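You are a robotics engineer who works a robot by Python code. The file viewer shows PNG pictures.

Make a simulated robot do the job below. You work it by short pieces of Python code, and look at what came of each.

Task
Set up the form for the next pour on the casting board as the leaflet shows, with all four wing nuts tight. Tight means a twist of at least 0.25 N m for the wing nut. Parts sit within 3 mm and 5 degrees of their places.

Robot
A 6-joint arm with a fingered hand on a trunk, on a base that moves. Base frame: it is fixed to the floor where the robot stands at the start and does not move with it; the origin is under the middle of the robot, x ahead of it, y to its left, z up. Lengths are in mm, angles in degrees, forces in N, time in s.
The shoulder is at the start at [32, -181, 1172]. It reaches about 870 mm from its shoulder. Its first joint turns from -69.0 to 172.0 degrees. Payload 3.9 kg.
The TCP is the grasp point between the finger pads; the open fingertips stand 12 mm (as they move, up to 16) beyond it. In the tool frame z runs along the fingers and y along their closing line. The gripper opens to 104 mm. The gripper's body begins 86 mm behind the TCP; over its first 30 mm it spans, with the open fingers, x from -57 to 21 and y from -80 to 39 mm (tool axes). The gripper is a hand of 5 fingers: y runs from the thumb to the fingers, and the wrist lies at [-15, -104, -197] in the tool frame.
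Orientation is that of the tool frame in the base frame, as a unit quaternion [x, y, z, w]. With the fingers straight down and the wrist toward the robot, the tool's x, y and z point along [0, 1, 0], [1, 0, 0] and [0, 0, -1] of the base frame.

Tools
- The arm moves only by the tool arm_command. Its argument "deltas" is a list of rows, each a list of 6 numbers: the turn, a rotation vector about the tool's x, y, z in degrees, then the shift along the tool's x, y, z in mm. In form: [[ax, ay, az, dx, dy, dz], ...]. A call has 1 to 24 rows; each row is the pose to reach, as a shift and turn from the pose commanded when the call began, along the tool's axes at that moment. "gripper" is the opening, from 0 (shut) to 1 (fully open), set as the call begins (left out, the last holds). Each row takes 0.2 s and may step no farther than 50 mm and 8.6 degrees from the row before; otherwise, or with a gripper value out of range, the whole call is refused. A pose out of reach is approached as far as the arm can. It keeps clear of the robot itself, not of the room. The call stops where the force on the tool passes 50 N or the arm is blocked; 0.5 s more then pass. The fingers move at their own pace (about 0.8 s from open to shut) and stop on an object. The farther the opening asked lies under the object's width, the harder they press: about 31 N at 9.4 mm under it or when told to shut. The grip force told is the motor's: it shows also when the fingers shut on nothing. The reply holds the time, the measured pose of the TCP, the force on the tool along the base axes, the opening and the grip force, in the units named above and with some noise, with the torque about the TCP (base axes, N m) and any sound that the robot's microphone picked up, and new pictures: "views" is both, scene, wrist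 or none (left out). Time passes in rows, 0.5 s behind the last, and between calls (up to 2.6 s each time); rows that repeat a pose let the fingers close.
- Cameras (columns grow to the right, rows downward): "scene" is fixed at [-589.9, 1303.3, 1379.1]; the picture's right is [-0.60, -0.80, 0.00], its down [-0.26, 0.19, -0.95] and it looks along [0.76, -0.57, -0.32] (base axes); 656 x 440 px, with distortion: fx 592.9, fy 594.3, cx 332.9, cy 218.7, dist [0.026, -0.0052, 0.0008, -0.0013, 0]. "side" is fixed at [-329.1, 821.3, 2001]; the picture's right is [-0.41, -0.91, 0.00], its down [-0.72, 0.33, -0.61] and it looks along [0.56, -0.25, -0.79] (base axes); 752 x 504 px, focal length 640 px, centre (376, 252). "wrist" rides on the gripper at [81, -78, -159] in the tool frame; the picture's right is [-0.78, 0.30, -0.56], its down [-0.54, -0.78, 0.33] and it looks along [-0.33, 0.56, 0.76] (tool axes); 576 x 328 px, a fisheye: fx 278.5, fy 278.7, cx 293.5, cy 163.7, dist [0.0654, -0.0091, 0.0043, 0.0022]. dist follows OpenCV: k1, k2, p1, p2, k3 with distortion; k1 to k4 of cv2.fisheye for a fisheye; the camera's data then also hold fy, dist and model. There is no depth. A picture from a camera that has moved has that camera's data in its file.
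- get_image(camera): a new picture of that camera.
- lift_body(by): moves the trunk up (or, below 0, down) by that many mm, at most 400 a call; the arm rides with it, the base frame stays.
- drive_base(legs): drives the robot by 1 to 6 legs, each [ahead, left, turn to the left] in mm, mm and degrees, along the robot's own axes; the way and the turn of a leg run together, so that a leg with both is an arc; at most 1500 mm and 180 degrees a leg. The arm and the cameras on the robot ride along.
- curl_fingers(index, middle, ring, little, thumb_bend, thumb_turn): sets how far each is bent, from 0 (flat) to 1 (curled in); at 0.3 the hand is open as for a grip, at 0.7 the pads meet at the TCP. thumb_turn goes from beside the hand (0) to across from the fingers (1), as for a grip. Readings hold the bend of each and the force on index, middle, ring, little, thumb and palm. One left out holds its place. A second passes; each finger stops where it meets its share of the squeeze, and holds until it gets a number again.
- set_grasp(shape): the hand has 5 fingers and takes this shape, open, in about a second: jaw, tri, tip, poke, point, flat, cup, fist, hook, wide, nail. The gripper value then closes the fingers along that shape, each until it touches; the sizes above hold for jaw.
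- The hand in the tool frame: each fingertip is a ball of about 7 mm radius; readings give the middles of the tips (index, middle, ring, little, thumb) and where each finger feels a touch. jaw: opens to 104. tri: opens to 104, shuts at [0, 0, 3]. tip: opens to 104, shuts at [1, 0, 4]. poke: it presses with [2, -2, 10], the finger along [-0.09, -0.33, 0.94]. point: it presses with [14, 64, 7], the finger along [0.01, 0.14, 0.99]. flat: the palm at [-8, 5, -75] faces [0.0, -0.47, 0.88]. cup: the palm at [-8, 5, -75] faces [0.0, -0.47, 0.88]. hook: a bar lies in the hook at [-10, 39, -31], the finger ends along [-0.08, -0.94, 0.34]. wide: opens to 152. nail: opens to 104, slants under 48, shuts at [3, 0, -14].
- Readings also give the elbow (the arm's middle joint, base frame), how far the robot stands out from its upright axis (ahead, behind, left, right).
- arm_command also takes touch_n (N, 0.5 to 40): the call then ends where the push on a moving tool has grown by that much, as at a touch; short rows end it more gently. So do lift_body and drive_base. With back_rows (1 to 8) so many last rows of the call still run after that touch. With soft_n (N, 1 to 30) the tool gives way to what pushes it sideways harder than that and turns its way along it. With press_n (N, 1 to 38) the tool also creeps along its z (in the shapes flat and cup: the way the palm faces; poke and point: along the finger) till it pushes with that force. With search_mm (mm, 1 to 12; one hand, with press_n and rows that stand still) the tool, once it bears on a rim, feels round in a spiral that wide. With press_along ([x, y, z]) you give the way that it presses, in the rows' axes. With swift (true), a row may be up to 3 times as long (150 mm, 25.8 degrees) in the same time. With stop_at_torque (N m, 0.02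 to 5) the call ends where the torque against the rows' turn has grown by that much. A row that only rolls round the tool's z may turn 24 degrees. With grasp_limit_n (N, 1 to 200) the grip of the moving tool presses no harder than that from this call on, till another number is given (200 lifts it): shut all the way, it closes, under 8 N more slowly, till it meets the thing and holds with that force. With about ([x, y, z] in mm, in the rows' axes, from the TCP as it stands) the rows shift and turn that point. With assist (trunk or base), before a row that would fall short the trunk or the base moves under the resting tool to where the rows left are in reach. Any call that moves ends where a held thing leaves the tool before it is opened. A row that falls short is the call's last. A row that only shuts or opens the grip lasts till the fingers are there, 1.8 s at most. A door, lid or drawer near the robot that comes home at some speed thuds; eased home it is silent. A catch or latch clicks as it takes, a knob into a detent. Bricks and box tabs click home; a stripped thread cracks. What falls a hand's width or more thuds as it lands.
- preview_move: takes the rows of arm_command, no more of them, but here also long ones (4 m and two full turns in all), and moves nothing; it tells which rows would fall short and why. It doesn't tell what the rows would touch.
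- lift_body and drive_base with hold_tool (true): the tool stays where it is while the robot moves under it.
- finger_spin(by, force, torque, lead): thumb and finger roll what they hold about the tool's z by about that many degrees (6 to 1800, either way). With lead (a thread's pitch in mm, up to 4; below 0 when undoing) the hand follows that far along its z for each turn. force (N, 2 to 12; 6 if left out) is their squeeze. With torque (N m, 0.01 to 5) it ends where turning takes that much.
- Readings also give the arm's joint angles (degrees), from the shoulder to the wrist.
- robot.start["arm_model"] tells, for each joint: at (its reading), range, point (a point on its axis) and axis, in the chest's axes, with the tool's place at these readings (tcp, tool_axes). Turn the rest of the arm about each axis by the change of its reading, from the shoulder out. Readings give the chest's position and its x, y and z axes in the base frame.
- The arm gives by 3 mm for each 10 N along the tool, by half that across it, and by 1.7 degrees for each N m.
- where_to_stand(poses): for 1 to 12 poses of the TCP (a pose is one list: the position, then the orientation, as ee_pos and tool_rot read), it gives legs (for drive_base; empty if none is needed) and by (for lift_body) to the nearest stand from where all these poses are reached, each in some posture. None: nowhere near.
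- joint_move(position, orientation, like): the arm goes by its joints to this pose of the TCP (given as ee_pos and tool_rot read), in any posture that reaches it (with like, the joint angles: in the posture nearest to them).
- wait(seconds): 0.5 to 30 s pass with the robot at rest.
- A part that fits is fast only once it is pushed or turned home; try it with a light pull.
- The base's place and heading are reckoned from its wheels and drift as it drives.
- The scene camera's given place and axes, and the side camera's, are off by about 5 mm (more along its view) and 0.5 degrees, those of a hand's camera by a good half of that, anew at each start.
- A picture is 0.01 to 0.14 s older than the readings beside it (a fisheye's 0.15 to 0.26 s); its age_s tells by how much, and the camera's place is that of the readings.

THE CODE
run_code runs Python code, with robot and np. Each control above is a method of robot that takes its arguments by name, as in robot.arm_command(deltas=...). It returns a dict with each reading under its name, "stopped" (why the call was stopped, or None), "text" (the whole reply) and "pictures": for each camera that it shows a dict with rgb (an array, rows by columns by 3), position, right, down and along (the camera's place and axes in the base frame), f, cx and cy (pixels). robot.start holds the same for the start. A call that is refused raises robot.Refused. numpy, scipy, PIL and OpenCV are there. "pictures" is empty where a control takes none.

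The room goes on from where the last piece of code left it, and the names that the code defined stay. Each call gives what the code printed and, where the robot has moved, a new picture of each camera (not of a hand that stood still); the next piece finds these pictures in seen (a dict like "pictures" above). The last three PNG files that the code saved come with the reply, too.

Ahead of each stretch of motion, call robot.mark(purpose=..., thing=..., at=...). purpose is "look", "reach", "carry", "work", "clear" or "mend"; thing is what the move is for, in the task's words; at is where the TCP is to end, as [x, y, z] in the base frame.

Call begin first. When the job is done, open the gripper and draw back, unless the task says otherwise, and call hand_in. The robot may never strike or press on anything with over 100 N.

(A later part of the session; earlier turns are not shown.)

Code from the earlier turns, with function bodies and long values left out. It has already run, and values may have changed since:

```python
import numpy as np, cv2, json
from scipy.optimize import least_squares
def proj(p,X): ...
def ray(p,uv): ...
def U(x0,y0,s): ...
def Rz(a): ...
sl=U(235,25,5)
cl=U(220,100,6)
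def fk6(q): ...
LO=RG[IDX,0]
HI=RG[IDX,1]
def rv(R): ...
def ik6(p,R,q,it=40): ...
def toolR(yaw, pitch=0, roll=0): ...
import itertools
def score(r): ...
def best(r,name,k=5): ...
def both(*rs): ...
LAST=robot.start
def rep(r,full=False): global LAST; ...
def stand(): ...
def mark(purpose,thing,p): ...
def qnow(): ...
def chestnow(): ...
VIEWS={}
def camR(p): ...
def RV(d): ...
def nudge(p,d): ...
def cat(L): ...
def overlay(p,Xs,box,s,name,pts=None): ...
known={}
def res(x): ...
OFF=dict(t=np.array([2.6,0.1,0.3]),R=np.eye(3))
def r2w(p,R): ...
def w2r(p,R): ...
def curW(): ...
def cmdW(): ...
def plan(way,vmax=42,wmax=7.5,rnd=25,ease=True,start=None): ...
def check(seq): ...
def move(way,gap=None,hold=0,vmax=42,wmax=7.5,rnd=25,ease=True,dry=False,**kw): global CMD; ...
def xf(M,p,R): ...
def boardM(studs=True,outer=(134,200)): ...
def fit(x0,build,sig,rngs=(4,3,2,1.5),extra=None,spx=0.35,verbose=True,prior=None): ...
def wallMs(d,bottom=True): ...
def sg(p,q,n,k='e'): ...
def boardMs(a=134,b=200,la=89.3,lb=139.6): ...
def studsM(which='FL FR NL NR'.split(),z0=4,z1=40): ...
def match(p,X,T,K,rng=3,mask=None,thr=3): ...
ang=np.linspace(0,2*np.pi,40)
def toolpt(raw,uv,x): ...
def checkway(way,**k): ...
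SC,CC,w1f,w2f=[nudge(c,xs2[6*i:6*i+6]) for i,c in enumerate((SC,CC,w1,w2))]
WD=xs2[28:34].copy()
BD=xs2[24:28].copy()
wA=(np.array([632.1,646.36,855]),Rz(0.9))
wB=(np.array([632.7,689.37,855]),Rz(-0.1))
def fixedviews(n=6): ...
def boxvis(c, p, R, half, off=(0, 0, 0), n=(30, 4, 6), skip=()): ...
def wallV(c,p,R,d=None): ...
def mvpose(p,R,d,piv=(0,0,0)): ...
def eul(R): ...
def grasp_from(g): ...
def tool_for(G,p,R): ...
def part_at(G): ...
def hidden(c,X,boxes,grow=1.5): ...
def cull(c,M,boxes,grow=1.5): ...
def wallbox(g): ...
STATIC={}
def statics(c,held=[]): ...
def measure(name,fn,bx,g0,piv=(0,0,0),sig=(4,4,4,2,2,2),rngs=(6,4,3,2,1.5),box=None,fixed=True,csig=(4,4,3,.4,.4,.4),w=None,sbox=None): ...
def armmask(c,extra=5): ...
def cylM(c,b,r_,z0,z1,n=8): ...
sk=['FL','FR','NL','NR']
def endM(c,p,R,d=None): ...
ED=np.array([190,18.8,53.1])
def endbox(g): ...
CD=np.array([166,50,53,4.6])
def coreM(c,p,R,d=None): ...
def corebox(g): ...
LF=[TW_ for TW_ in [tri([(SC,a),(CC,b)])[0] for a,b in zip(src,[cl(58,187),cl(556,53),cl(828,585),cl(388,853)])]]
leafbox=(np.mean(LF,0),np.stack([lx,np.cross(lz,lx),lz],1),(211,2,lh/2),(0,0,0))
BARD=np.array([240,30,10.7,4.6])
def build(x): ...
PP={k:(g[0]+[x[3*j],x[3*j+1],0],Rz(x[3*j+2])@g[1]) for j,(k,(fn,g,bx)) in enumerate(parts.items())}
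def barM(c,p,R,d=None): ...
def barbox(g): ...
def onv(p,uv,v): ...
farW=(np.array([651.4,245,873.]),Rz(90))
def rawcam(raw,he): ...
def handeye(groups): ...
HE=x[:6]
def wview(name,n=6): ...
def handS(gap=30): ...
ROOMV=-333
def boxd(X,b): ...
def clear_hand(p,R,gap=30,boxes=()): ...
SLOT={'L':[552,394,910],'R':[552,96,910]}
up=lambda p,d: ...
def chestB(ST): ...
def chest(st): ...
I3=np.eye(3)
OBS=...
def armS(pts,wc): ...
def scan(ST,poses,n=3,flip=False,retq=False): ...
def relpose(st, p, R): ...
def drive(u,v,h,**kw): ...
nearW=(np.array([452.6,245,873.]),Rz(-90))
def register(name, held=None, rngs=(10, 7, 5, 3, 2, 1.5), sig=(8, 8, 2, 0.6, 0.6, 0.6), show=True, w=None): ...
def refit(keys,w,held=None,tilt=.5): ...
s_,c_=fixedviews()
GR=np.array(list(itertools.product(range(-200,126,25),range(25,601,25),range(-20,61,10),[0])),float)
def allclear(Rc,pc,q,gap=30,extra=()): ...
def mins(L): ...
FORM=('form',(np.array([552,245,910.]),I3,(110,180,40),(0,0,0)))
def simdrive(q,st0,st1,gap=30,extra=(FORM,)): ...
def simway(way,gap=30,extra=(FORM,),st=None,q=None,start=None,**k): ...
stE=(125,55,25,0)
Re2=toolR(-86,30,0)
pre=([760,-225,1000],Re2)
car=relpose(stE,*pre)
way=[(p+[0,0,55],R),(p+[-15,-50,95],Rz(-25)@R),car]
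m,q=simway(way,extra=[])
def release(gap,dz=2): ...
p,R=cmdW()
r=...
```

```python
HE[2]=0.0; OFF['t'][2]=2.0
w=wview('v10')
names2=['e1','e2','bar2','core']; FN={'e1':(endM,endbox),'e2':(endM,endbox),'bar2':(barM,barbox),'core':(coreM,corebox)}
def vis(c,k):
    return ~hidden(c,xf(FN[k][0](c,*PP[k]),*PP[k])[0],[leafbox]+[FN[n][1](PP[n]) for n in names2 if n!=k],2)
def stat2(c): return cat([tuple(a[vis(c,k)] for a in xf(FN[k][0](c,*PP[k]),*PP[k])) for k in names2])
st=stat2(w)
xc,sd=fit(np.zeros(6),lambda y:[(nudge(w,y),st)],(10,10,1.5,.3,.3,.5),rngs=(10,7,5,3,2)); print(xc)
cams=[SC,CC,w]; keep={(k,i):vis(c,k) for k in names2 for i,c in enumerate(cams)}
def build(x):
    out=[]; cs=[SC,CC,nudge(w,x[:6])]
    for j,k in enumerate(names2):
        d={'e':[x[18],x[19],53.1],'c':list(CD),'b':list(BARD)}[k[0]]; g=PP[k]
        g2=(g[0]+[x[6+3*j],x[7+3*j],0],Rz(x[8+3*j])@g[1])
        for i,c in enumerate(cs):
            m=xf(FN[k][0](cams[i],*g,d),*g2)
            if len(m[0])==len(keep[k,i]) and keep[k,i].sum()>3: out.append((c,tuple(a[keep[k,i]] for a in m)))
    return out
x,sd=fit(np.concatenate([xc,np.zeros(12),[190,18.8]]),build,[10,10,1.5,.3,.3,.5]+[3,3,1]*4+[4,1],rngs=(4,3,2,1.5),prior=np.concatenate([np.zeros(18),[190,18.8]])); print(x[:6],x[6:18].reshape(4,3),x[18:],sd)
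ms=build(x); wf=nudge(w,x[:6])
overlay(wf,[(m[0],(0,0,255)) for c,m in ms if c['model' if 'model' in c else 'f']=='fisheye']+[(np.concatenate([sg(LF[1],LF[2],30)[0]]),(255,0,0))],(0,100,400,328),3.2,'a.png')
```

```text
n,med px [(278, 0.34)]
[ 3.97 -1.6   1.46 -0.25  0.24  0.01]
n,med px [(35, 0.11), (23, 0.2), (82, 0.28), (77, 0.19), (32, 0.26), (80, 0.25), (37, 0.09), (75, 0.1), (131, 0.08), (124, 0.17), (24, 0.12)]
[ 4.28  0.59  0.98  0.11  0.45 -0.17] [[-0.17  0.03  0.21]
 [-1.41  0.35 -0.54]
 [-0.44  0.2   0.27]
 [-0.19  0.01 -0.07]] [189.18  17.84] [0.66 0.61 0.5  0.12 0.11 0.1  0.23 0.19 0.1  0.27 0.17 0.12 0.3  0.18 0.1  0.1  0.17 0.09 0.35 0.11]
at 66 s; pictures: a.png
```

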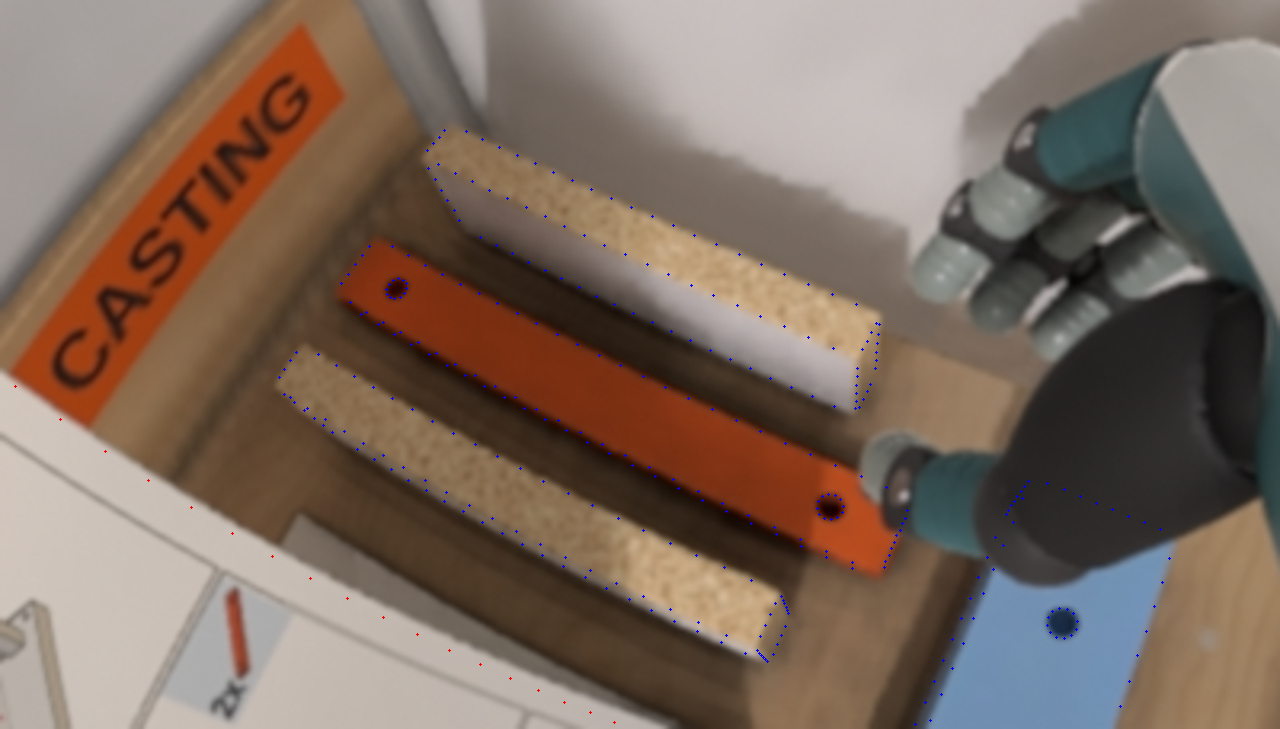

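```python
for j,k in enumerate(names2):
    g=PP[k]; PP[k]=(g[0]+[x[6+3*j],x[7+3*j],0],Rz(x[8+3*j])@g[1]); print(k,PP[k][0],eul(PP[k][1])[0])
ED[0]=x[18]; ED[1]=18.0
def absorb(w,wf):
    D=camR(wf)@camR(w).T; yaw=np.degrees(rv(D))[2]; pT=curW()[0]; pT2=wf['position']+D@(pT-w['position'])
    OFF['R']=Rz(yaw)@OFF['R']; OFF['t']=OFF['t']+(pT2-curW()[0]); print('tcp shift',(pT2-pT).round(1),'rot',np.degrees(rv(D)).round(2),'OFF',OFF['t'],np.degrees(rv(OFF['R'])))
absorb(w,wf); VIEWS['v10']=wf
# leaflet right edge: line fitted to three views
k=U(0,100,3.2); obs=[(wf,k(0,368)),(wf,k(170,478)),(wf,k(400,604)),(wf,k(660,718)),(SC,sl(697,44)),(SC,sl(921,593)),(CC,cl(556,53)),(CC,cl(828,585))]
def res(y):
    a,b=y[:3],y[3:]; d=(b-a)/np.linalg.norm(b-a); o=[]
    for c,uv in obs[:4]:
        r_=ray(c,uv); n=np.cross(r_,d); o.append((a-c['position'])@n/np.linalg.norm(n)/.5)
    o+=list(proj(SC,a)[0]-obs[4][1])+list(proj(SC,b)[0]-obs[5][1])+list(proj(CC,a)[0]-obs[6][1])+list(proj(CC,b)[0]-obs[7][1])
    return np.array(o)
s=least_squares(res,np.concatenate([LF[1],LF[2]])); print(s.x,s.fun)
print(curW()[0],stand(),LAST['t'])
```

```text
e1 [ 873.11 -168.95  855.  ] 0.9561840537915288
e2 [ 882.06 -268.78  855.  ] -1.0915195008005563
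bar2 [ 879.97 -220.05  855.  ] -0.6372064664215937
core [ 700.06 -157.06  855.  ] 87.95582904298824
tcp shift [ 2.9 -0.3  1.3] rot [-0.28  0.39 -0.1 ] OFF [ 8.97 -3.67  3.27] [-0.04 -0.04 -0.38]
[ 922.43 -124.34 1120.08  771.48 -132.85  859.1 ] [-0.8   0.4   0.9  -0.42 -0.01  0.03  1.   -0.45  0.02 -0.04 -0.89  0.48]
[ 759.19 -225.64  996.81] [118.9   48.55  24.8 ] 66.4
at 66 s; pictures: none, as the robot has not moved
```

```python
LF[1]=s.x[:3];LF[2]=s.x[3:]; LFa=np.array(LF)
lx=(LFa[0]+LFa[3]-LFa[1]-LFa[2])/2; lw=np.linalg.norm(lx); lx/=lw; lz=(LFa[0]+LFa[1]-LFa[2]-LFa[3])/2; lh=np.linalg.norm(lz); lz-=lx*(lx@lz); lz/=np.linalg.norm(lz)
leafbox=(LFa.mean(0),np.stack([lx,np.cross(lz,lx),lz],1),(lw/2+.5,2,lh/2),(0,0,0)); OBS[-1]=leafbox
print(boxd(LFa,leafbox))
for k in names2: STATIC[k]=(FN[k][0],PP[k],FN[k][1])
_statics0=statics
def statics(c,held=[]):
    boxes={k:v[2](v[1]) for k,v in STATIC.items() if v[2]}; boxes['leaf']=leafbox
    out=[cull(c,boardMs(*BD),list(boxes.values())+held,4)]
    for k,(fn,g,bx) in STATIC.items():
        m=fn(c,*g); kk=m[0][:,2]>2.0; m=tuple(a[kk] for a in m)   # bottom edges lie in shadow: leave them out
        out.append(cull(c,xf(m,*g),[b for n,b in boxes.items() if n!=k]+held,1.0))
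    return cat(out)
Re2=toolR(-87,30,0)
ex=[(k,FN[k][1](PP[k])) for k in('e1','core','bar2')]
way=[([835,-258,960],Re2),([876,-268.7,935],Re2)]
print(simway(way+[([880,-268.7,895],Re2)],28,ex)); print(simway(way,32,[('e2',endbox(PP['e2']))])[0])
r=move(way,gap=28,vmax=28,rnd=25,hold=2)
wf=register('v11',rngs=(5,3,2,1.5),sig=(3,3,2,.4,.4,.4)); print(curW()[0],cmdW()[0],r['fingertips'])
```

```text
[ 1.1   0.21  1.28 -0.23]
({'leaf': 45, 'room': 11, 'table': 20, 'e1': 47, 'core': 62, 'bar2': 23, 'armroom': 61, 'arm': 49, 'sv': 45, 'mg': 23, 'err': 0}, array([ 39.46,  23.4 ,  31.73, -28.79, -55.85, 122.32]))
{'leaf': 57, 'room': 9, 'table': 60, 'e2': 13, 'armroom': 61, 'arm': 68, 'sv': 66, 'mg': 23, 'err': 0}
rows 8 sv 66 margin 24 elbow z 1057 vmin -203 dq 12 q [ 36.  25.  46. -24. -65. 117.]
t 68.7 stop None | tcp [ 870.2 -262.7  932.6] yaw -86.6 z [0.501, 0.029, -0.865] F [-0.3  0.7  0.3] M [-0.01 -0.03 -0.04] gap 28.7 gf 0.0 ff [0.1, 0.0, 0.1, 0.1, 0.0, 0.0]
   > mean force: [0.2, 0.14, -0.17]
   > joints allow a turn about the tool's z of: [30.0, -80.0]
n,med px [(110, 0.17)]
reg: tcp shift [-0.1 -2.  -0.9] rot [-0.02  0.45  0.01] OFF [ 8.76 -5.76  2.33] [-0.04 -0.04 -0.37]
[ 875.63 -270.45  935.48] [ 875.89 -270.73  934.06] [[6.0, 20.4, 3.2], [-10.9, 21.4, 3.7], [-28.0, 21.8, 0.3], [-42.9, 24.1, -12.6], [-0.5, -21.5, 2.3]]
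at 69 s; pictures: scene, wrist, side, a.png
```

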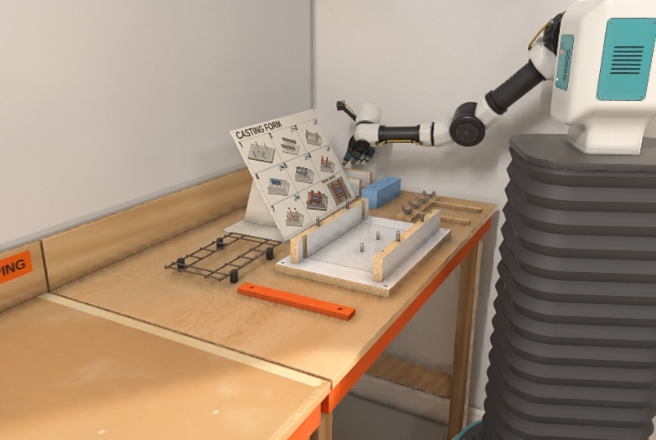

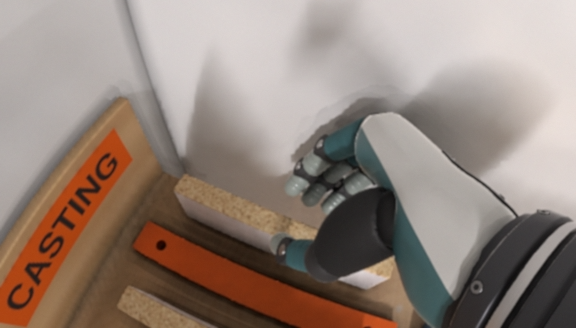

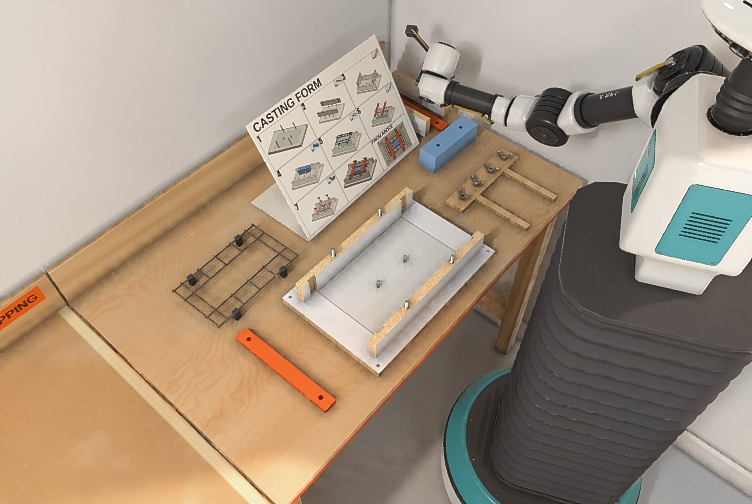

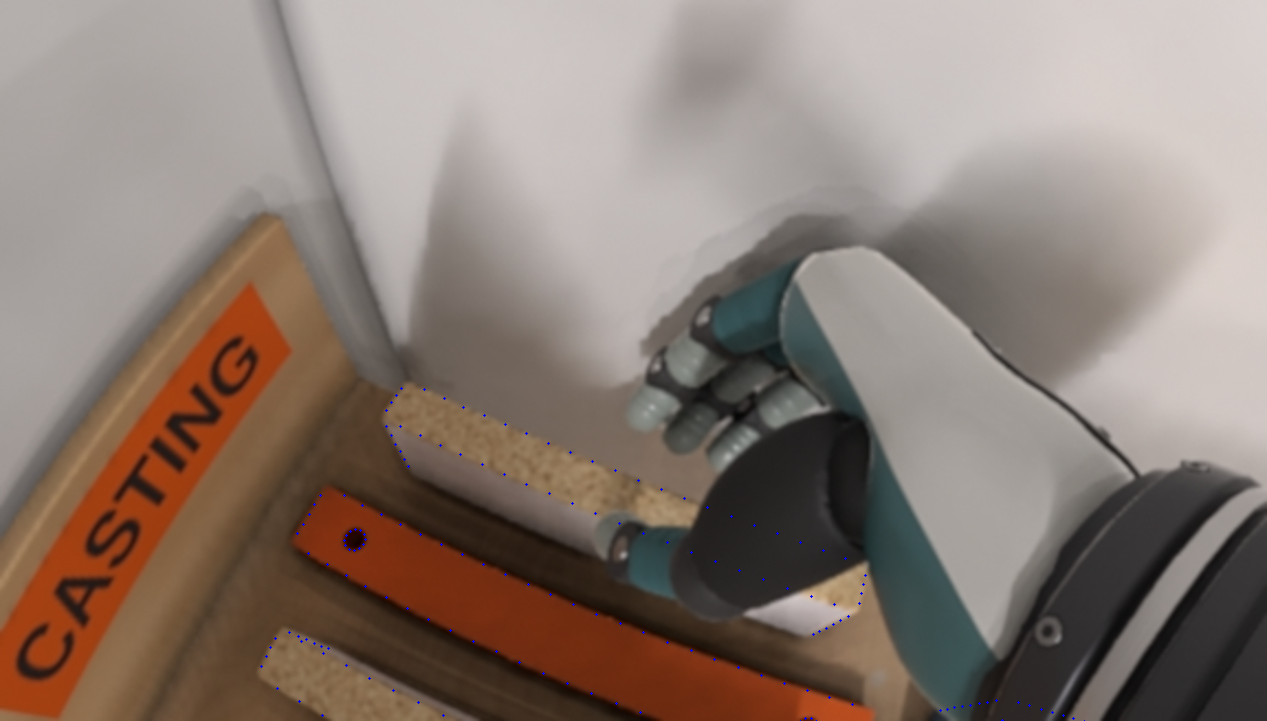

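```python
r=move([([878,-268.2,922],Re2),([881,-268.2,895],Re2)],vmax=10,rnd=0,ease=False,touch_n=4)
if r['stopped'] is None:
    r=rep(robot.arm_command(deltas=[[0]*6],gripper=0,grasp_limit_n=20))
```

```text
rows 4 sv 45 margin 30 elbow z 1110 vmin -147 dq 5 q [ 39.  23.  32. -29. -56. 122.]
t 71.0 stop None | tcp [ 875.8 -259.8  892.2] yaw -86.6 z [0.499, 0.028, -0.866] F [-1.3  0.2 -0.5] M [0.05 0.01 0.  ] gap 28.7 gf 0.1 ff [0.0, 0.0, 0.0, 0.1, 0.0, 0.0]
   > joints allow a turn about the tool's z of: [10.0, -70.0]
t 72.5 stop None | tcp [ 876.  -259.6  892.1] yaw -86.6 z [0.499, 0.028, -0.866] F [ 0.2 -0.5  0.1] M [0.01 0.   0.02] gap 13.4 gf 20.3 ff [11.2, 5.2, 2.5, 0.3, 19.0, 0.0]
   > mean force: [-0.08, -0.38, 0.23]
   > touch: [[6.7, 11.5, 3.6], [-10.4, 8.7, 3.6], [-26.6, 7.8, 0.0], -, [1.5, -9.2, 2.6]]
   > joints allow a turn about the tool's z of: [10.0, -70.0]
at 72 s; pictures: scene, wrist, side
```

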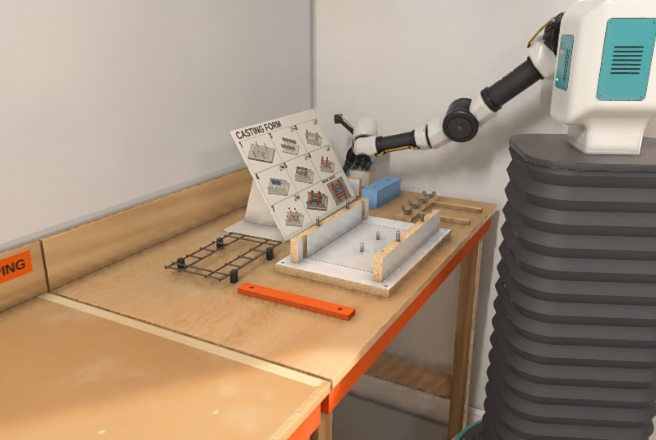

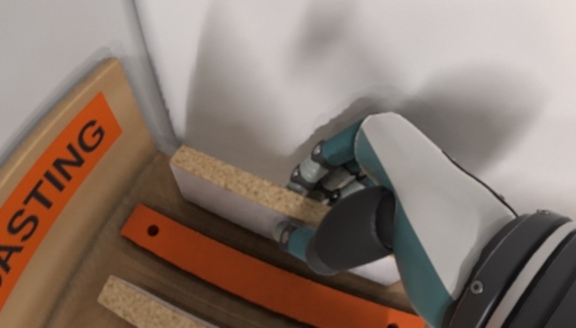

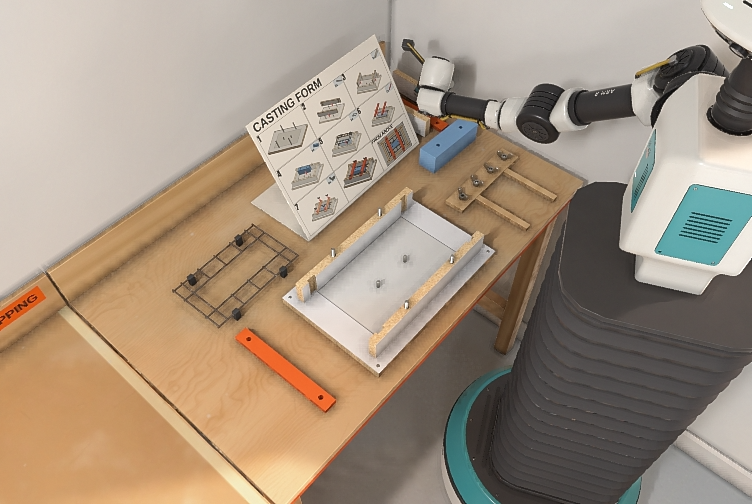

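```python
del STATIC['e2']
G=grasp_from((PP['e2'][0],Rz(-3)))
slotR=(np.array([552,245-149.3,873.]),I3); slotL=(np.array([552,245+149.3,873.]),I3)
tp_=tool_for(G,*slotR)
GR=np.array(list(itertools.product(range(-200,1,25),range(25,201,25),range(10,56,5),[0])),float)
best(scan(GR,[tp_,(up(tp_[0],90),tp_[1]),(up(tp_[0],95)+[0,-200,0],tp_[1])]),'R',8)
```

```text
R 345
    [-175.   25.   45.    0.] sv59 mg15 cl35
    [-150.   25.   40.    0.] sv64 mg15 cl35
    [-125.   25.   35.    0.] sv67 mg16 cl35
    [-150.   25.   45.    0.] sv71 mg12 cl35
    [-175.   50.   40.    0.] sv58 mg19 cl35
    [-150.   50.   35.    0.] sv62 mg19 cl34
    [-100.   25.   30.    0.] sv69 mg12 cl34
    [-175.   50.   45.    0.] sv68 mg15 cl34
at 72 s; pictures: none, as the robot has not moved
```

```python
stR=(-130,45,33,0)
mark('carry','right end wall',tp_[0])
way=[([878,-264,930],Re2),([850,-250,985],Re2),([770,-190,1005],Re2)]
m,q=simway(way,20,ex); print(m,simdrive(q,stand(),stR,20))
r=move(way,vmax=30,rnd=25)
if r['stopped'] is None:
    r=drive(*stR[:3])
    way=[tool_for(G,[552,60,962],I3),tool_for(G,[552,95.7,940],I3)]
    print(simway(way,20,[]))
    r=move(way,vmax=32,rnd=25,hold=3)
```

```text
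{'leaf': 45, 'room': 14, 'table': 27, 'e1': 51, 'core': 75, 'bar2': 31, 'armroom': 96, 'arm': 52, 'sv': 51, 'mg': 20, 'err': 0} ({'leaf': 80, 'room': 89, 'table': 133, 'form': 148, 'armroom': 104, 'arm': 124}, 'umax 119 vmin 45')
rows 8 sv 55 margin 20 elbow z 1050 vmin -167 dq 10 q [ 18.  20.  91. -25. -95. 112.]
t 74.7 stop None | tcp [ 763.7 -183.1 1001.7] yaw -86.6 z [0.499, 0.028, -0.866] F [-0.7 -0.6 -1.2] M [0.   0.   0.03] gap 12.7 gf 19.0 ff [11.1, 5.1, 2.7, 0.1, 19.0, 0.0]
   > touch: [[6.0, 10.1, 4.4], [-9.5, 8.3, 3.6], [-27.6, 6.4, -0.6], -, [0.4, -8.7, 3.1]]
   > joints allow a turn about the tool's z of: [40.0, -130.0]
t 77.2 stop None | tcp [ 544.9  -92.4 1002.5] yaw -78.5 z [0.49, 0.096, -0.867] F [ 0.2 -0.1 -1. ] M [-0.02  0.01  0.  ] gap 12.7 gf 19.7 ff [10.6, 5.0, 3.0, 0.4, 19.1, 0.1]
   > touch: [[5.7, 9.9, 3.5], [-10.0, 7.7, 3.8], [-27.9, 6.9, -0.8], [-42.2, 5.1, -12.4], [0.7, -10.9, 2.8]]
stand [-126.03   53.87   32.8 ]
({'leaf': 232, 'room': 188, 'table': 105, 'armroom': 153, 'arm': 93, 'sv': 86, 'mg': 18, 'err': 0}, array([ 37.78,  -5.38,  58.22, -50.4 , -91.17, 126.52]))
rows 11 sv 86 margin 18 elbow z 1051 vmin -102 dq 6 q [ 38.  -5.  58. -50. -91. 127.]
t 79.5 stop None | tcp [543.9 102.3 977. ] yaw -83.4 z [0.499, 0.061, -0.865] F [ 0.7  0.2 -0.8] M [0.   0.01 0.01] gap 12.6 gf 20.1 ff [10.6, 5.0, 2.9, 0.4, 19.0, 0.0]
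   > mean force: [0.03, 0.18, -1.63]
   > touch: [[5.9, 10.3, 4.6], [-10.2, 8.2, 3.3], [-28.0, 6.4, 0.1], [-42.3, 4.4, -11.3], [-0.2, -10.1, 3.4]]
   > joints allow a turn about the tool's z of: [50.0, -280.0]
at 80 s; pictures: scene, wrist, side
```

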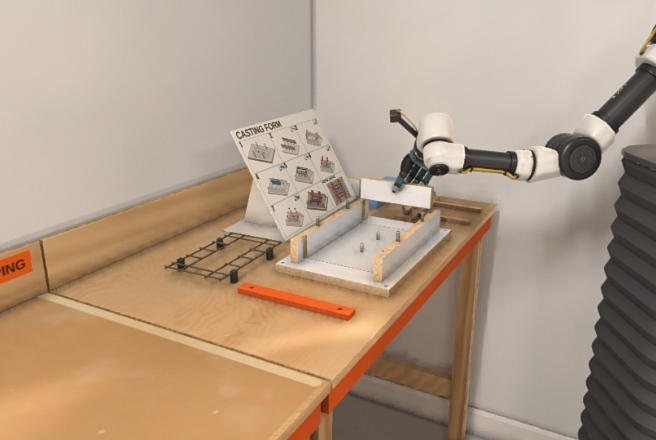

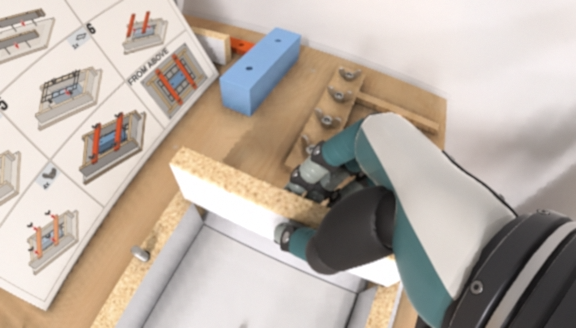

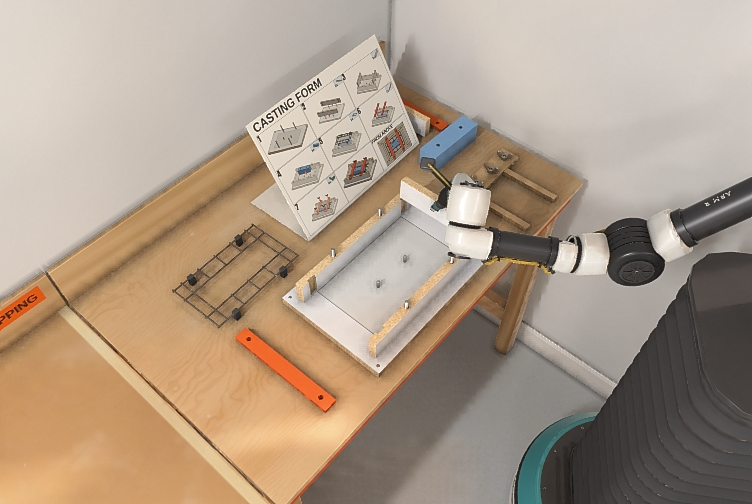

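```python
GD=6.0
def wallS(c,p,R,d=None):
    L,T,H,hr,gi,go=WD if d is None else d; o=R.T@(c['position']-p); b=T/2;a=L/2
    S=[sg((-a,-b,H),(a,-b,H),36),sg((-gi,b,H),(gi,b,H),28)]
    for s in(1,-1):
        S+=[sg((s*a,-b,H),(s*a,b,H),4),sg((s*go,b,H),(s*a,b,H),3),sg((s*gi,b-GD,H),(s*go,b-GD,H),4)]
        if o[1]>b: S+=[sg((s*g_,b,10),(s*g_,b,H),6) for g_ in(gi,go,a)]
        else: S+=[sg((s*a,-b,10),(s*a,-b,H),6)]
        if o[0]*s>a: S+=[sg((s*a,-b if o[1]>b else b,10),(s*a,-b if o[1]>b else b,H),6)]
    return cat(S)
for k,g in(('far',farW),('near',nearW)): STATIC[k]=(wallS,g,wallbox)
# groove depth from the close views of the first wall
def build(x):
    out=[]
    for v,g in((VIEWS['v2'],wA),(VIEWS['v2'],wB)):
        out.append((v,xf(sg((139,WD[1]/2-x[0],WD[2]),(159,WD[1]/2-x[0],WD[2]),8),*g)))
    return out
print(fit([6.],build,[2],rngs=(2,1.5)))
wf=register('v12',endbox(part_at(G)))
wf=refit(['far','near'],wf,endbox(part_at(G)),tilt=.03)
wf,g=measure('v12',endM,endbox,part_at(G),piv=(0,0,40),w=wf,sig=(4,4,4,4,3,3),rngs=(8,6,4,3,2,1.5),box=(80,100,460,328),sbox=50)
```

```text
n,med px [(8, 0.09), (7, 0.41)]
(array([5.91]), array([0.09]))
n,med px [(204, 0.16)]
reg: tcp shift [-0.5  1.9 -1.1] rot [-0.29  0.25 -0.34] OFF [ 9.05 -3.88  1.24] [-0.04 -0.04 -0.7 ]
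far [651.93 243.85 873.01] [90.05  0.01  0.01]
near [452.8  243.92 873.01] [-89.94   0.    -0.  ]
n,med px [(202, 0.12), (37, 0.14), (37, 0.1), (63, 0.29)]
cam [-1.04  0.1   3.76 -0.23  0.09 -0.02] part [550.33  99.54 940.23] ypr [0.23 0.54 2.11] sd [0.21 0.18 0.19 0.18 0.18 0.1 ]
at 80 s; pictures: a.png, b.png
```

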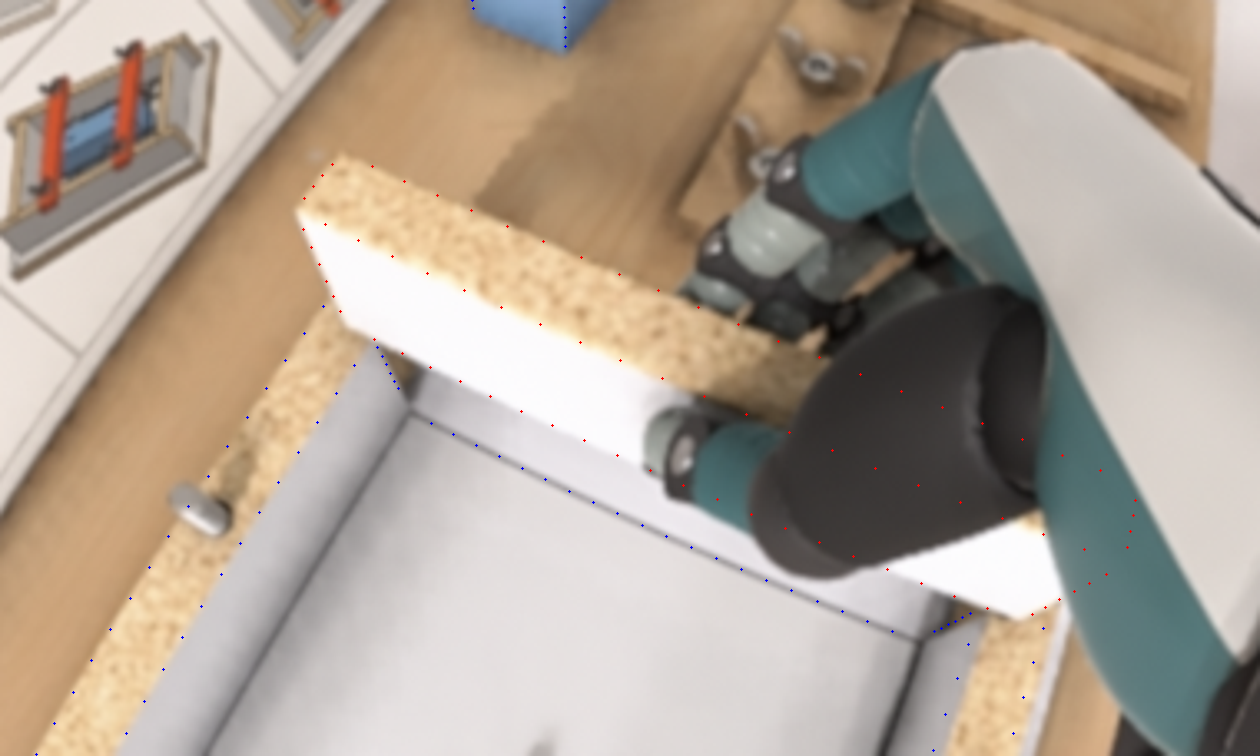

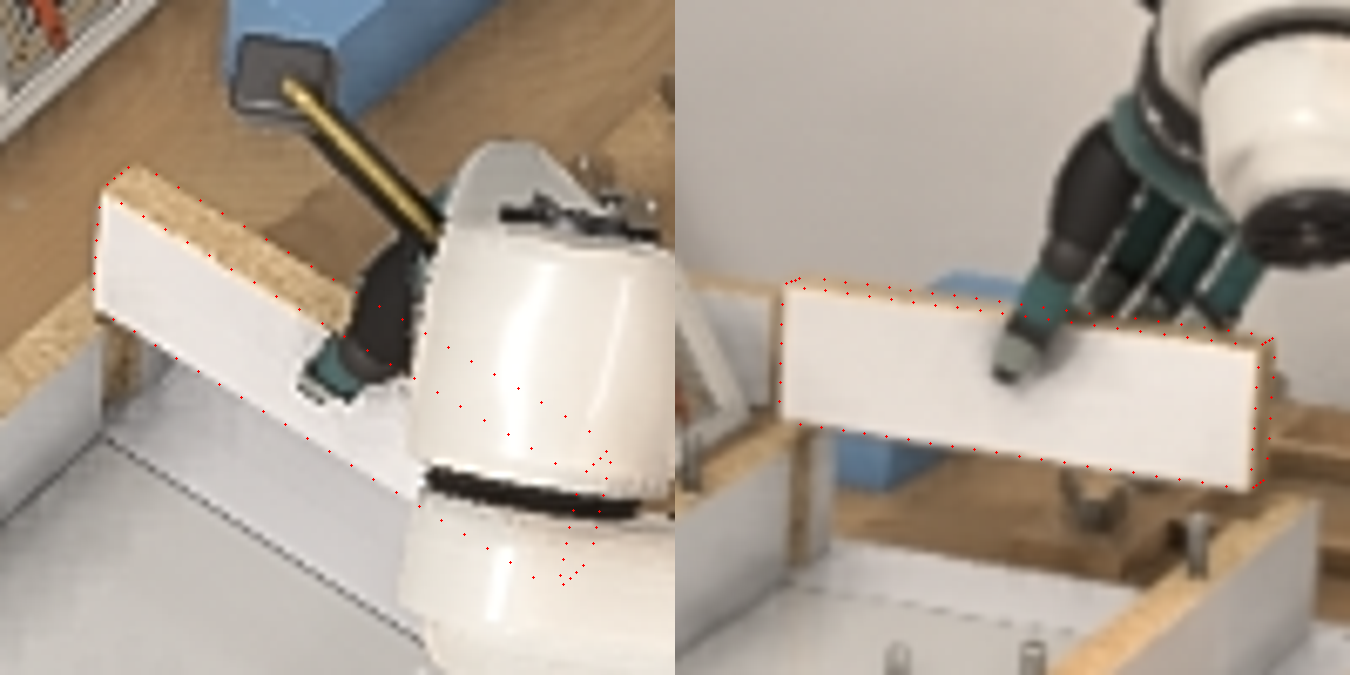

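```python
cams=[wf]+list(fixedviews()); boxes=[v[2](v[1]) for v in STATIC.values()]
kp=[~hidden(c,xf(endM(c,*g),*g)[0],boxes,.5) for c in cams]; st=statics(wf,[endbox(g)])
def build(x):
    c=nudge(wf,x[:6]); g2=mvpose(*g,x[6:12],(0,0,40))
    return [(c,st)]+[(cc_,tuple(a[k] for a in xf(endM(c0,*g,x[12:15]),*g2))) for cc_,c0,k in zip([c]+cams[1:],cams,kp)]
x,sd=fit(np.concatenate([np.zeros(12),ED]),build,[3,3,3,.4,.4,.4,3,3,3,2,2,2,3,1,2],rngs=(2,1.5,1.2)); print(x,sd)
g=mvpose(*g,x[6:12],(0,0,40)); ED[:]=x[12:15]; print(g[0],eul(g[1]))
def slotpose(s):
    f=STATIC['far'][1];n=STATIC['near'][1]; m=(WD[4]+WD[5])/2
    a=f[0]+f[1]@np.array([s*m,0,0]); b=n[0]+n[1]@np.array([-s*m,0,0]); d=a-b
    return np.array([*((a+b)/2)[:2],873.]),Rz(np.degrees(np.arctan2(d[1],d[0])))
sR=slotpose(-1); print(sR[0],eul(sR[1]))
G=grasp_from(g)
r=move([tool_for(G,up(sR[0],58),sR[1])],vmax=6,hold=3)
wf,g=measure('v13',endM,endbox,part_at(G),piv=(0,0,40),rngs=(4,3,2,1.5),box=(80,100,460,328),sbox=50)
```

```text
n,med px [(194, 0.11), (37, 0.12), (37, 0.1), (53, 0.15)]
[  0.41   0.36  -0.88   0.09   0.06   0.02  -0.08   0.62   0.39  -0.23  -0.31   0.08 187.86  17.67  53.19] [0.4  0.26 0.26 0.03 0.08 0.05 0.2  0.24 0.22 0.23 0.18 0.1  0.35 0.17 0.34]
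[550.46 100.01 940.61] [0.31 0.24 1.89]
[552.5   94.63 873.  ] [-0.02  0.    0.  ]
rows 6 sv 83 margin 18 elbow z 1094 vmin 51 dq 2 q [ 38.  -5.  56. -52. -90. 128.]
t 80.8 stop None | tcp [545.6  97.3 968.3] yaw -83.9 z [0.501, 0.027, -0.865] F [-0.6  0.2 -0.8] M [ 0.02 -0.03  0.02] gap 12.1 gf 20.5 ff [10.7, 5.0, 3.0, 0.4, 18.9, 0.1]
   > mean force: [0.32, -0.09, -1.44]
   > touch: [[5.8, 9.6, 4.0], [-10.1, 7.7, 3.1], [-27.5, 7.1, -0.1], -, [0.3, -10.0, 3.1]]
   > joints allow a turn about the tool's z of: [50.0, -280.0]
n,med px [(202, 0.13), (40, 0.09), (35, 0.1), (57, 0.12)]
cam [-1.11  0.44  1.28 -0.02  0.18 -0.24] part [551.7   94.94 931.65] ypr [-0.34  0.68  0.4 ] sd [0.19 0.17 0.18 0.17 0.16 0.09]
at 81 s; pictures: scene, wrist, side, a.png, b.png
```

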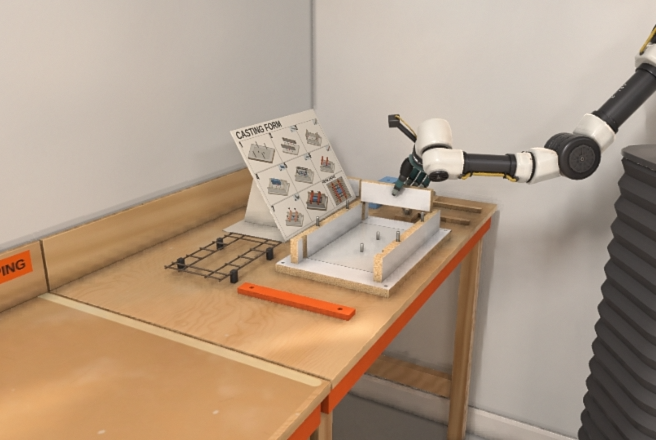

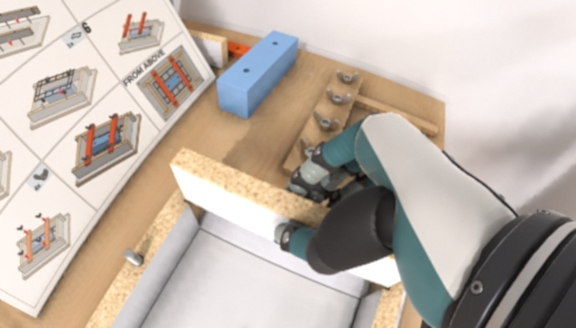

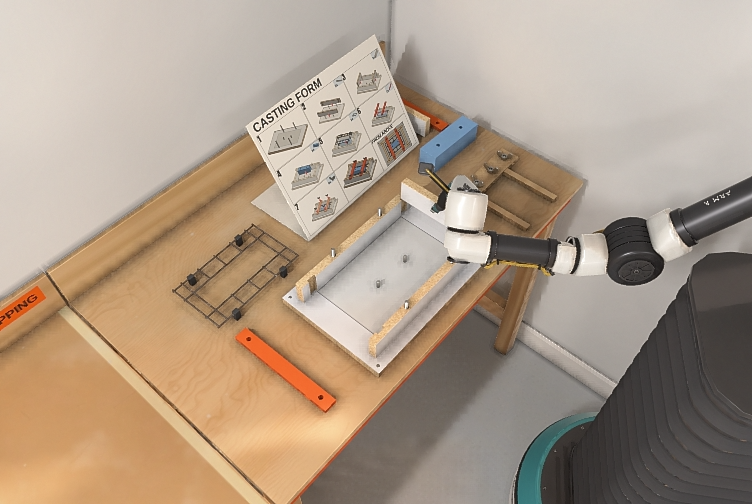

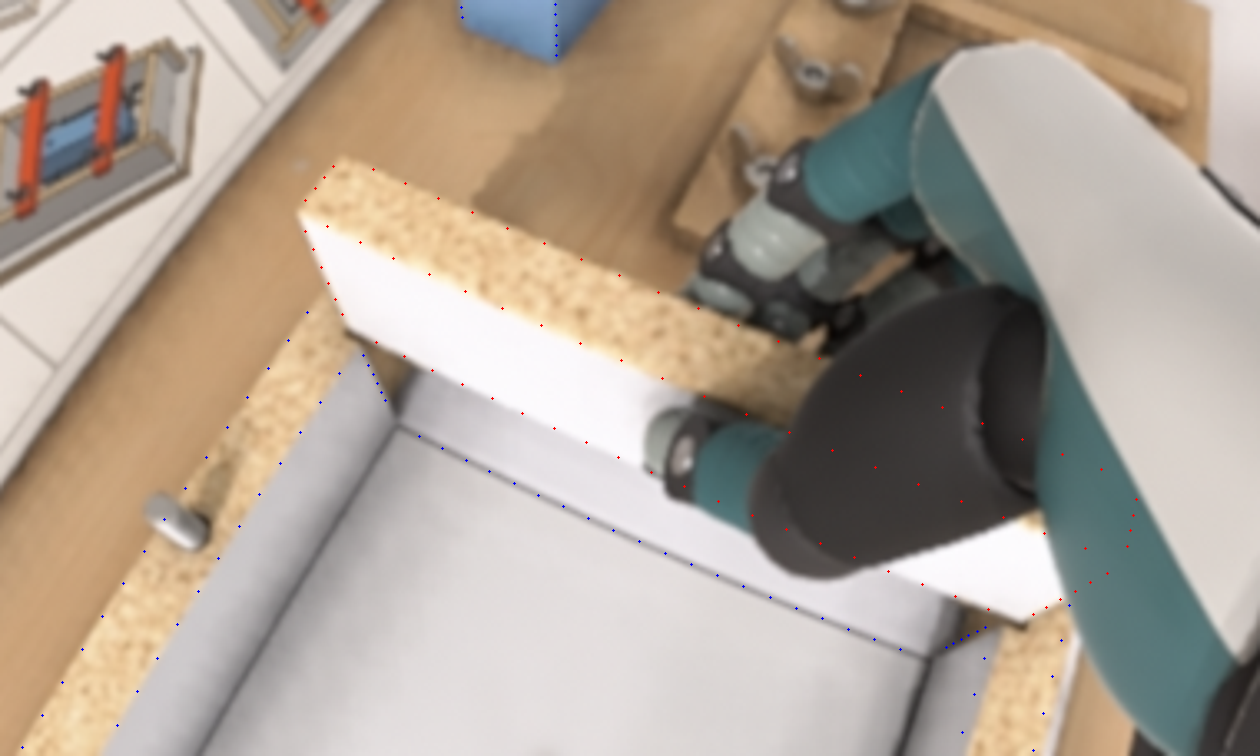

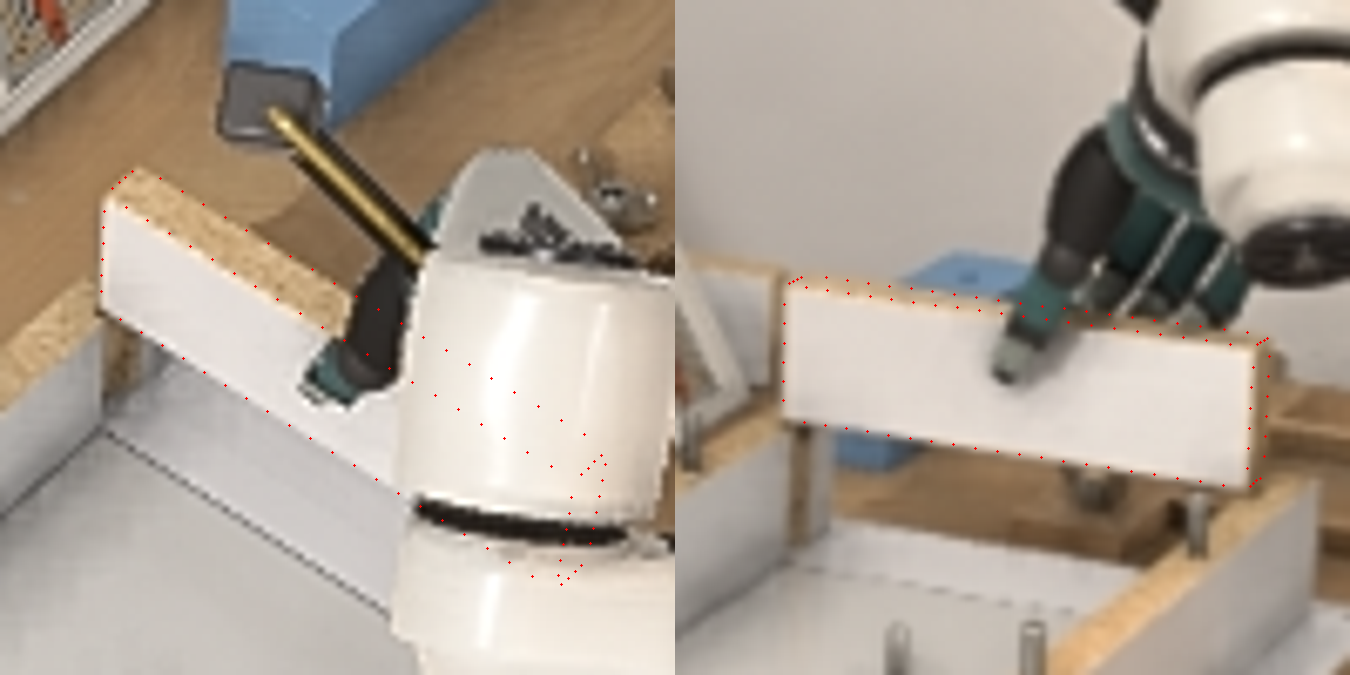

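```python
G=grasp_from(g)
def formboxes(): return [(k,STATIC[k][2](STATIC[k][1])) for k in STATIC if k in('far','near','eR','eL','coreP')]+[('s'+k,(known['base'+k],I3,(4,4,38),(0,0,38))) for k in sk]
print(clear_hand(*tool_for(G,*sR),30,formboxes()))
r=move([tool_for(G,up(sR[0],56),sR[1]),tool_for(G,up(sR[0],42),sR[1])],vmax=2.2,wmax=.5,rnd=0,ease=False,touch_n=3)
if r['stopped'] is None and abs(r['wrist_force'][2]+1.4)<2:
    r=move([tool_for(G,up(sR[0],-2),sR[1])],vmax=5,ease=False,touch_n=5)
print(part_at(G)[0])
```

```text
{'leaf': 204, 'room': 373, 'table': 36, 'far': 74, 'near': 18, 'sFL': 204, 'sFR': 101, 'sNL': 125, 'sNR': 40}
rows 9 sv 80 margin 18 elbow z 1091 vmin 49 dq 1 q [ 37.  -5.  53. -53. -88. 130.]
t 83.1 stop None | tcp [544.5  98.3 951.9] yaw -83.9 z [0.505, 0.021, -0.863] F [-0.4  0.6 -1.8] M [ 0.   -0.01 -0.02] gap 12.2 gf 20.1 ff [10.6, 4.9, 3.0, 0.4, 19.0, 0.0]
   > touch: [[5.9, 10.3, 4.2], [-10.3, 8.4, 3.0], [-26.9, 6.7, -0.1], -, [0.4, -9.7, 3.0]]
   > joints allow a turn about the tool's z of: [50.0, -280.0]
rows 9 sv 68 margin 18 elbow z 1091 vmin 48 dq 2 q [ 37.  -5.  45. -53. -82. 137.]
t 85.8 stop stopped in row 9: the force on the tool changed by as much as was asked; the commanded pose now lies on the row's line, as far along as the tool got | tcp [543.8  97.8 910.7] yaw -83.9 z [0.507, 0.021, -0.861] F [ 0.6 -1.1  0.3] M [0.02 0.   0.01] gap 12.1 gf 19.7 ff [11.0, 4.9, 2.8, 0.1, 18.6, 0.0]
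   > touch: [[6.1, 10.4, 4.1], [-9.8, 8.2, 3.2], [-27.0, 6.1, 0.1], -, [0.1, -10.1, 3.3]]
   > joints allow a turn about the tool's z of: [40.0, -290.0]
   > stopped in row 9: the force on the tool changed by as much as was asked; the commanded pose now lies on the row's line, as far along as the tool got
[550.82  94.74 874.33]
at 86 s; pictures: scene, wrist, side
```

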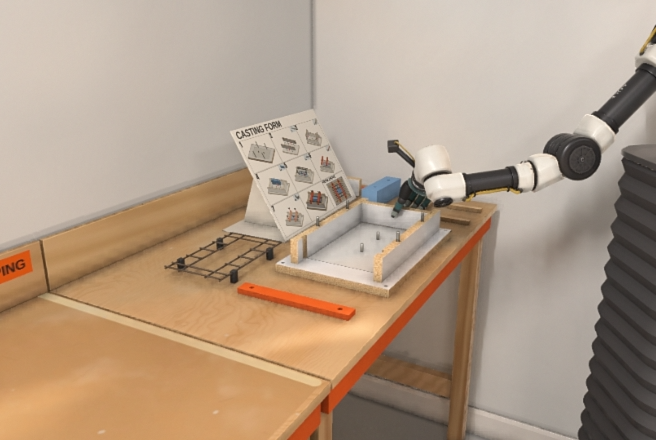

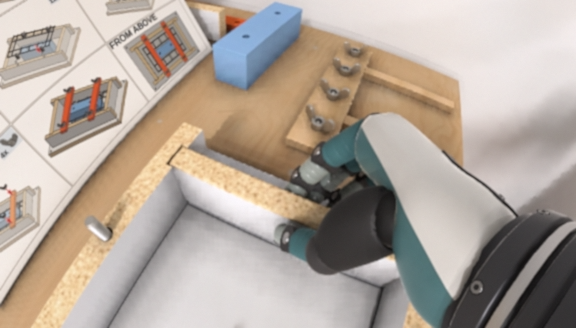

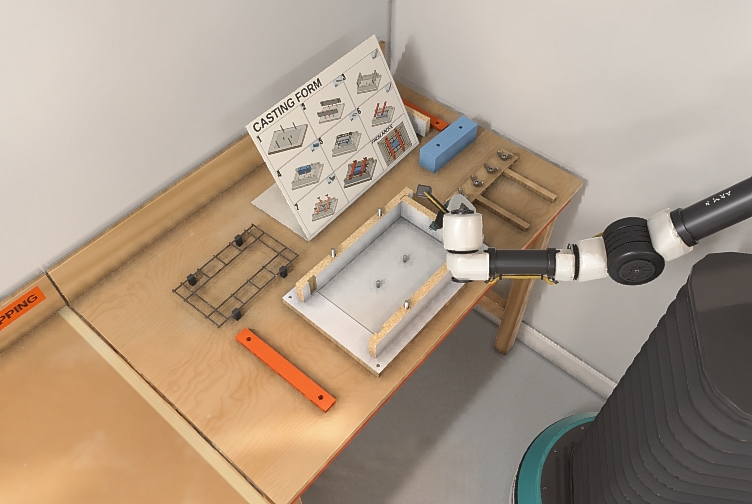

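```python
STATIC['eR']=(endM,sR,endbox)
def sphdots(c,p,R,S):
    out=[]
    for s_ in S:
        c0=p+R@s_[:3]; d=c0-c['position']; d/=np.linalg.norm(d); a=np.cross(d,[0,0,1]);a/=np.linalg.norm(a);b=np.cross(d,a); out.append(c0+s_[3]*(np.cos(ang)[:,None]*a+np.sin(ang)[:,None]*b))
    return np.concatenate(out)
Rh=toolR(7.3); Rh=RV([1.26,-1.49,0])@Rh; print(Rh[:,2])
overlay(c_,[(sphdots(c_,np.array([452.2,247.6,905.5]),Rh,handS(16)[[0,1,2,3,4,5,6,7,8,9,10,-5,-4,-3,-2]]),(255,0,0))],(380,135,490,250),9,'a.png')
ob=[('core',corebox(PP['core'])),('bar2',barbox(PP['bar2']))]
for uu in(850,873):
    for pt in(20,25,30,35):
        for rl in(22,26,30,35):
            print(uu,pt,rl,clear_hand(np.array([uu,-169,898.]),toolR(-85,pt,rl),26,ob))
```

```text
[ 0.03  0.02 -1.  ]
850 20 22 {'leaf': 10, 'room': 95, 'table': 20, 'core': 64, 'bar2': 14}
850 20 26 {'leaf': 15, 'room': 92, 'table': 19, 'core': 64, 'bar2': 13}
850 20 30 {'leaf': 19, 'room': 88, 'table': 18, 'core': 64, 'bar2': 12}
850 20 35 {'leaf': 21, 'room': 81, 'table': 16, 'core': 64, 'bar2': 11}
850 25 22 {'leaf': 11, 'room': 95, 'table': 18, 'core': 57, 'bar2': 12}
850 25 26 {'leaf': 16, 'room': 92, 'table': 17, 'core': 58, 'bar2': 10}
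850 25 30 {'leaf': 19, 'room': 87, 'table': 16, 'core': 58, 'bar2': 9}
850 25 35 {'leaf': 20, 'room': 80, 'table': 14, 'core': 59, 'bar2': 8}
850 30 22 {'leaf': 12, 'room': 95, 'table': 16, 'core': 51, 'bar2': 9}
850 30 26 {'leaf': 16, 'room': 92, 'table': 15, 'core': 52, 'bar2': 8}
850 30 30 {'leaf': 18, 'room': 87, 'table': 14, 'core': 52, 'bar2': 7}
850 30 35 {'leaf': 20, 'room': 78, 'table': 12, 'core': 52, 'bar2': 6}
850 35 22 {'leaf': 12, 'room': 95, 'table': 13, 'core': 44, 'bar2': 7}
850 35 26 {'leaf': 16, 'room': 91, 'table': 12, 'core': 44, 'bar2': 6}
850 35 30 {'leaf': 17, 'room': 87, 'table': 10, 'core': 44, 'bar2': 5}
850 35 35 {'leaf': 19, 'room': 77, 'table': 9, 'core': 45, 'bar2': 4}
873 20 22 {'leaf': 9, 'room': 95, 'table': 20, 'core': 84, 'bar2': 15}
873 20 26 {'leaf': 16, 'room': 92, 'table': 19, 'core': 85, 'bar2': 13}
873 20 30 {'leaf': 21, 'room': 88, 'table': 18, 'core': 85, 'bar2': 12}
873 20 35 {'leaf': 27, 'room': 81, 'table': 16, 'core': 86, 'bar2': 11}
873 25 22 {'leaf': 10, 'room': 95, 'table': 18, 'core': 78, 'bar2': 12}
873 25 26 {'leaf': 15, 'room': 92, 'table': 17, 'core': 79, 'bar2': 11}
873 25 30 {'leaf': 20, 'room': 87, 'table': 16, 'core': 79, 'bar2': 9}
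873 25 35 {'leaf': 27, 'room': 80, 'table': 14, 'core': 79, 'bar2': 8}
873 30 22 {'leaf': 10, 'room': 95, 'table': 16, 'core': 70, 'bar2': 9}
873 30 26 {'leaf': 15, 'room': 92, 'table': 15, 'core': 70, 'bar2': 8}
873 30 30 {'leaf': 20, 'room': 87, 'table': 14, 'core': 71, 'bar2': 7}
873 30 35 {'leaf': 27, 'room': 78, 'table': 12, 'core': 72, 'bar2': 6}
873 35 22 {'leaf': 10, 'room': 95, 'table': 13, 'core': 62, 'bar2': 7}
873 35 26 {'leaf': 15, 'room': 91, 'table': 12, 'core': 62, 'bar2': 6}
873 35 30 {'leaf': 21, 'room': 87, 'table': 10, 'core': 63, 'bar2': 6}
873 35 35 {'leaf': 27, 'room': 77, 'table': 9, 'core': 64, 'bar2': 4}
at 86 s; pictures: a.png
```

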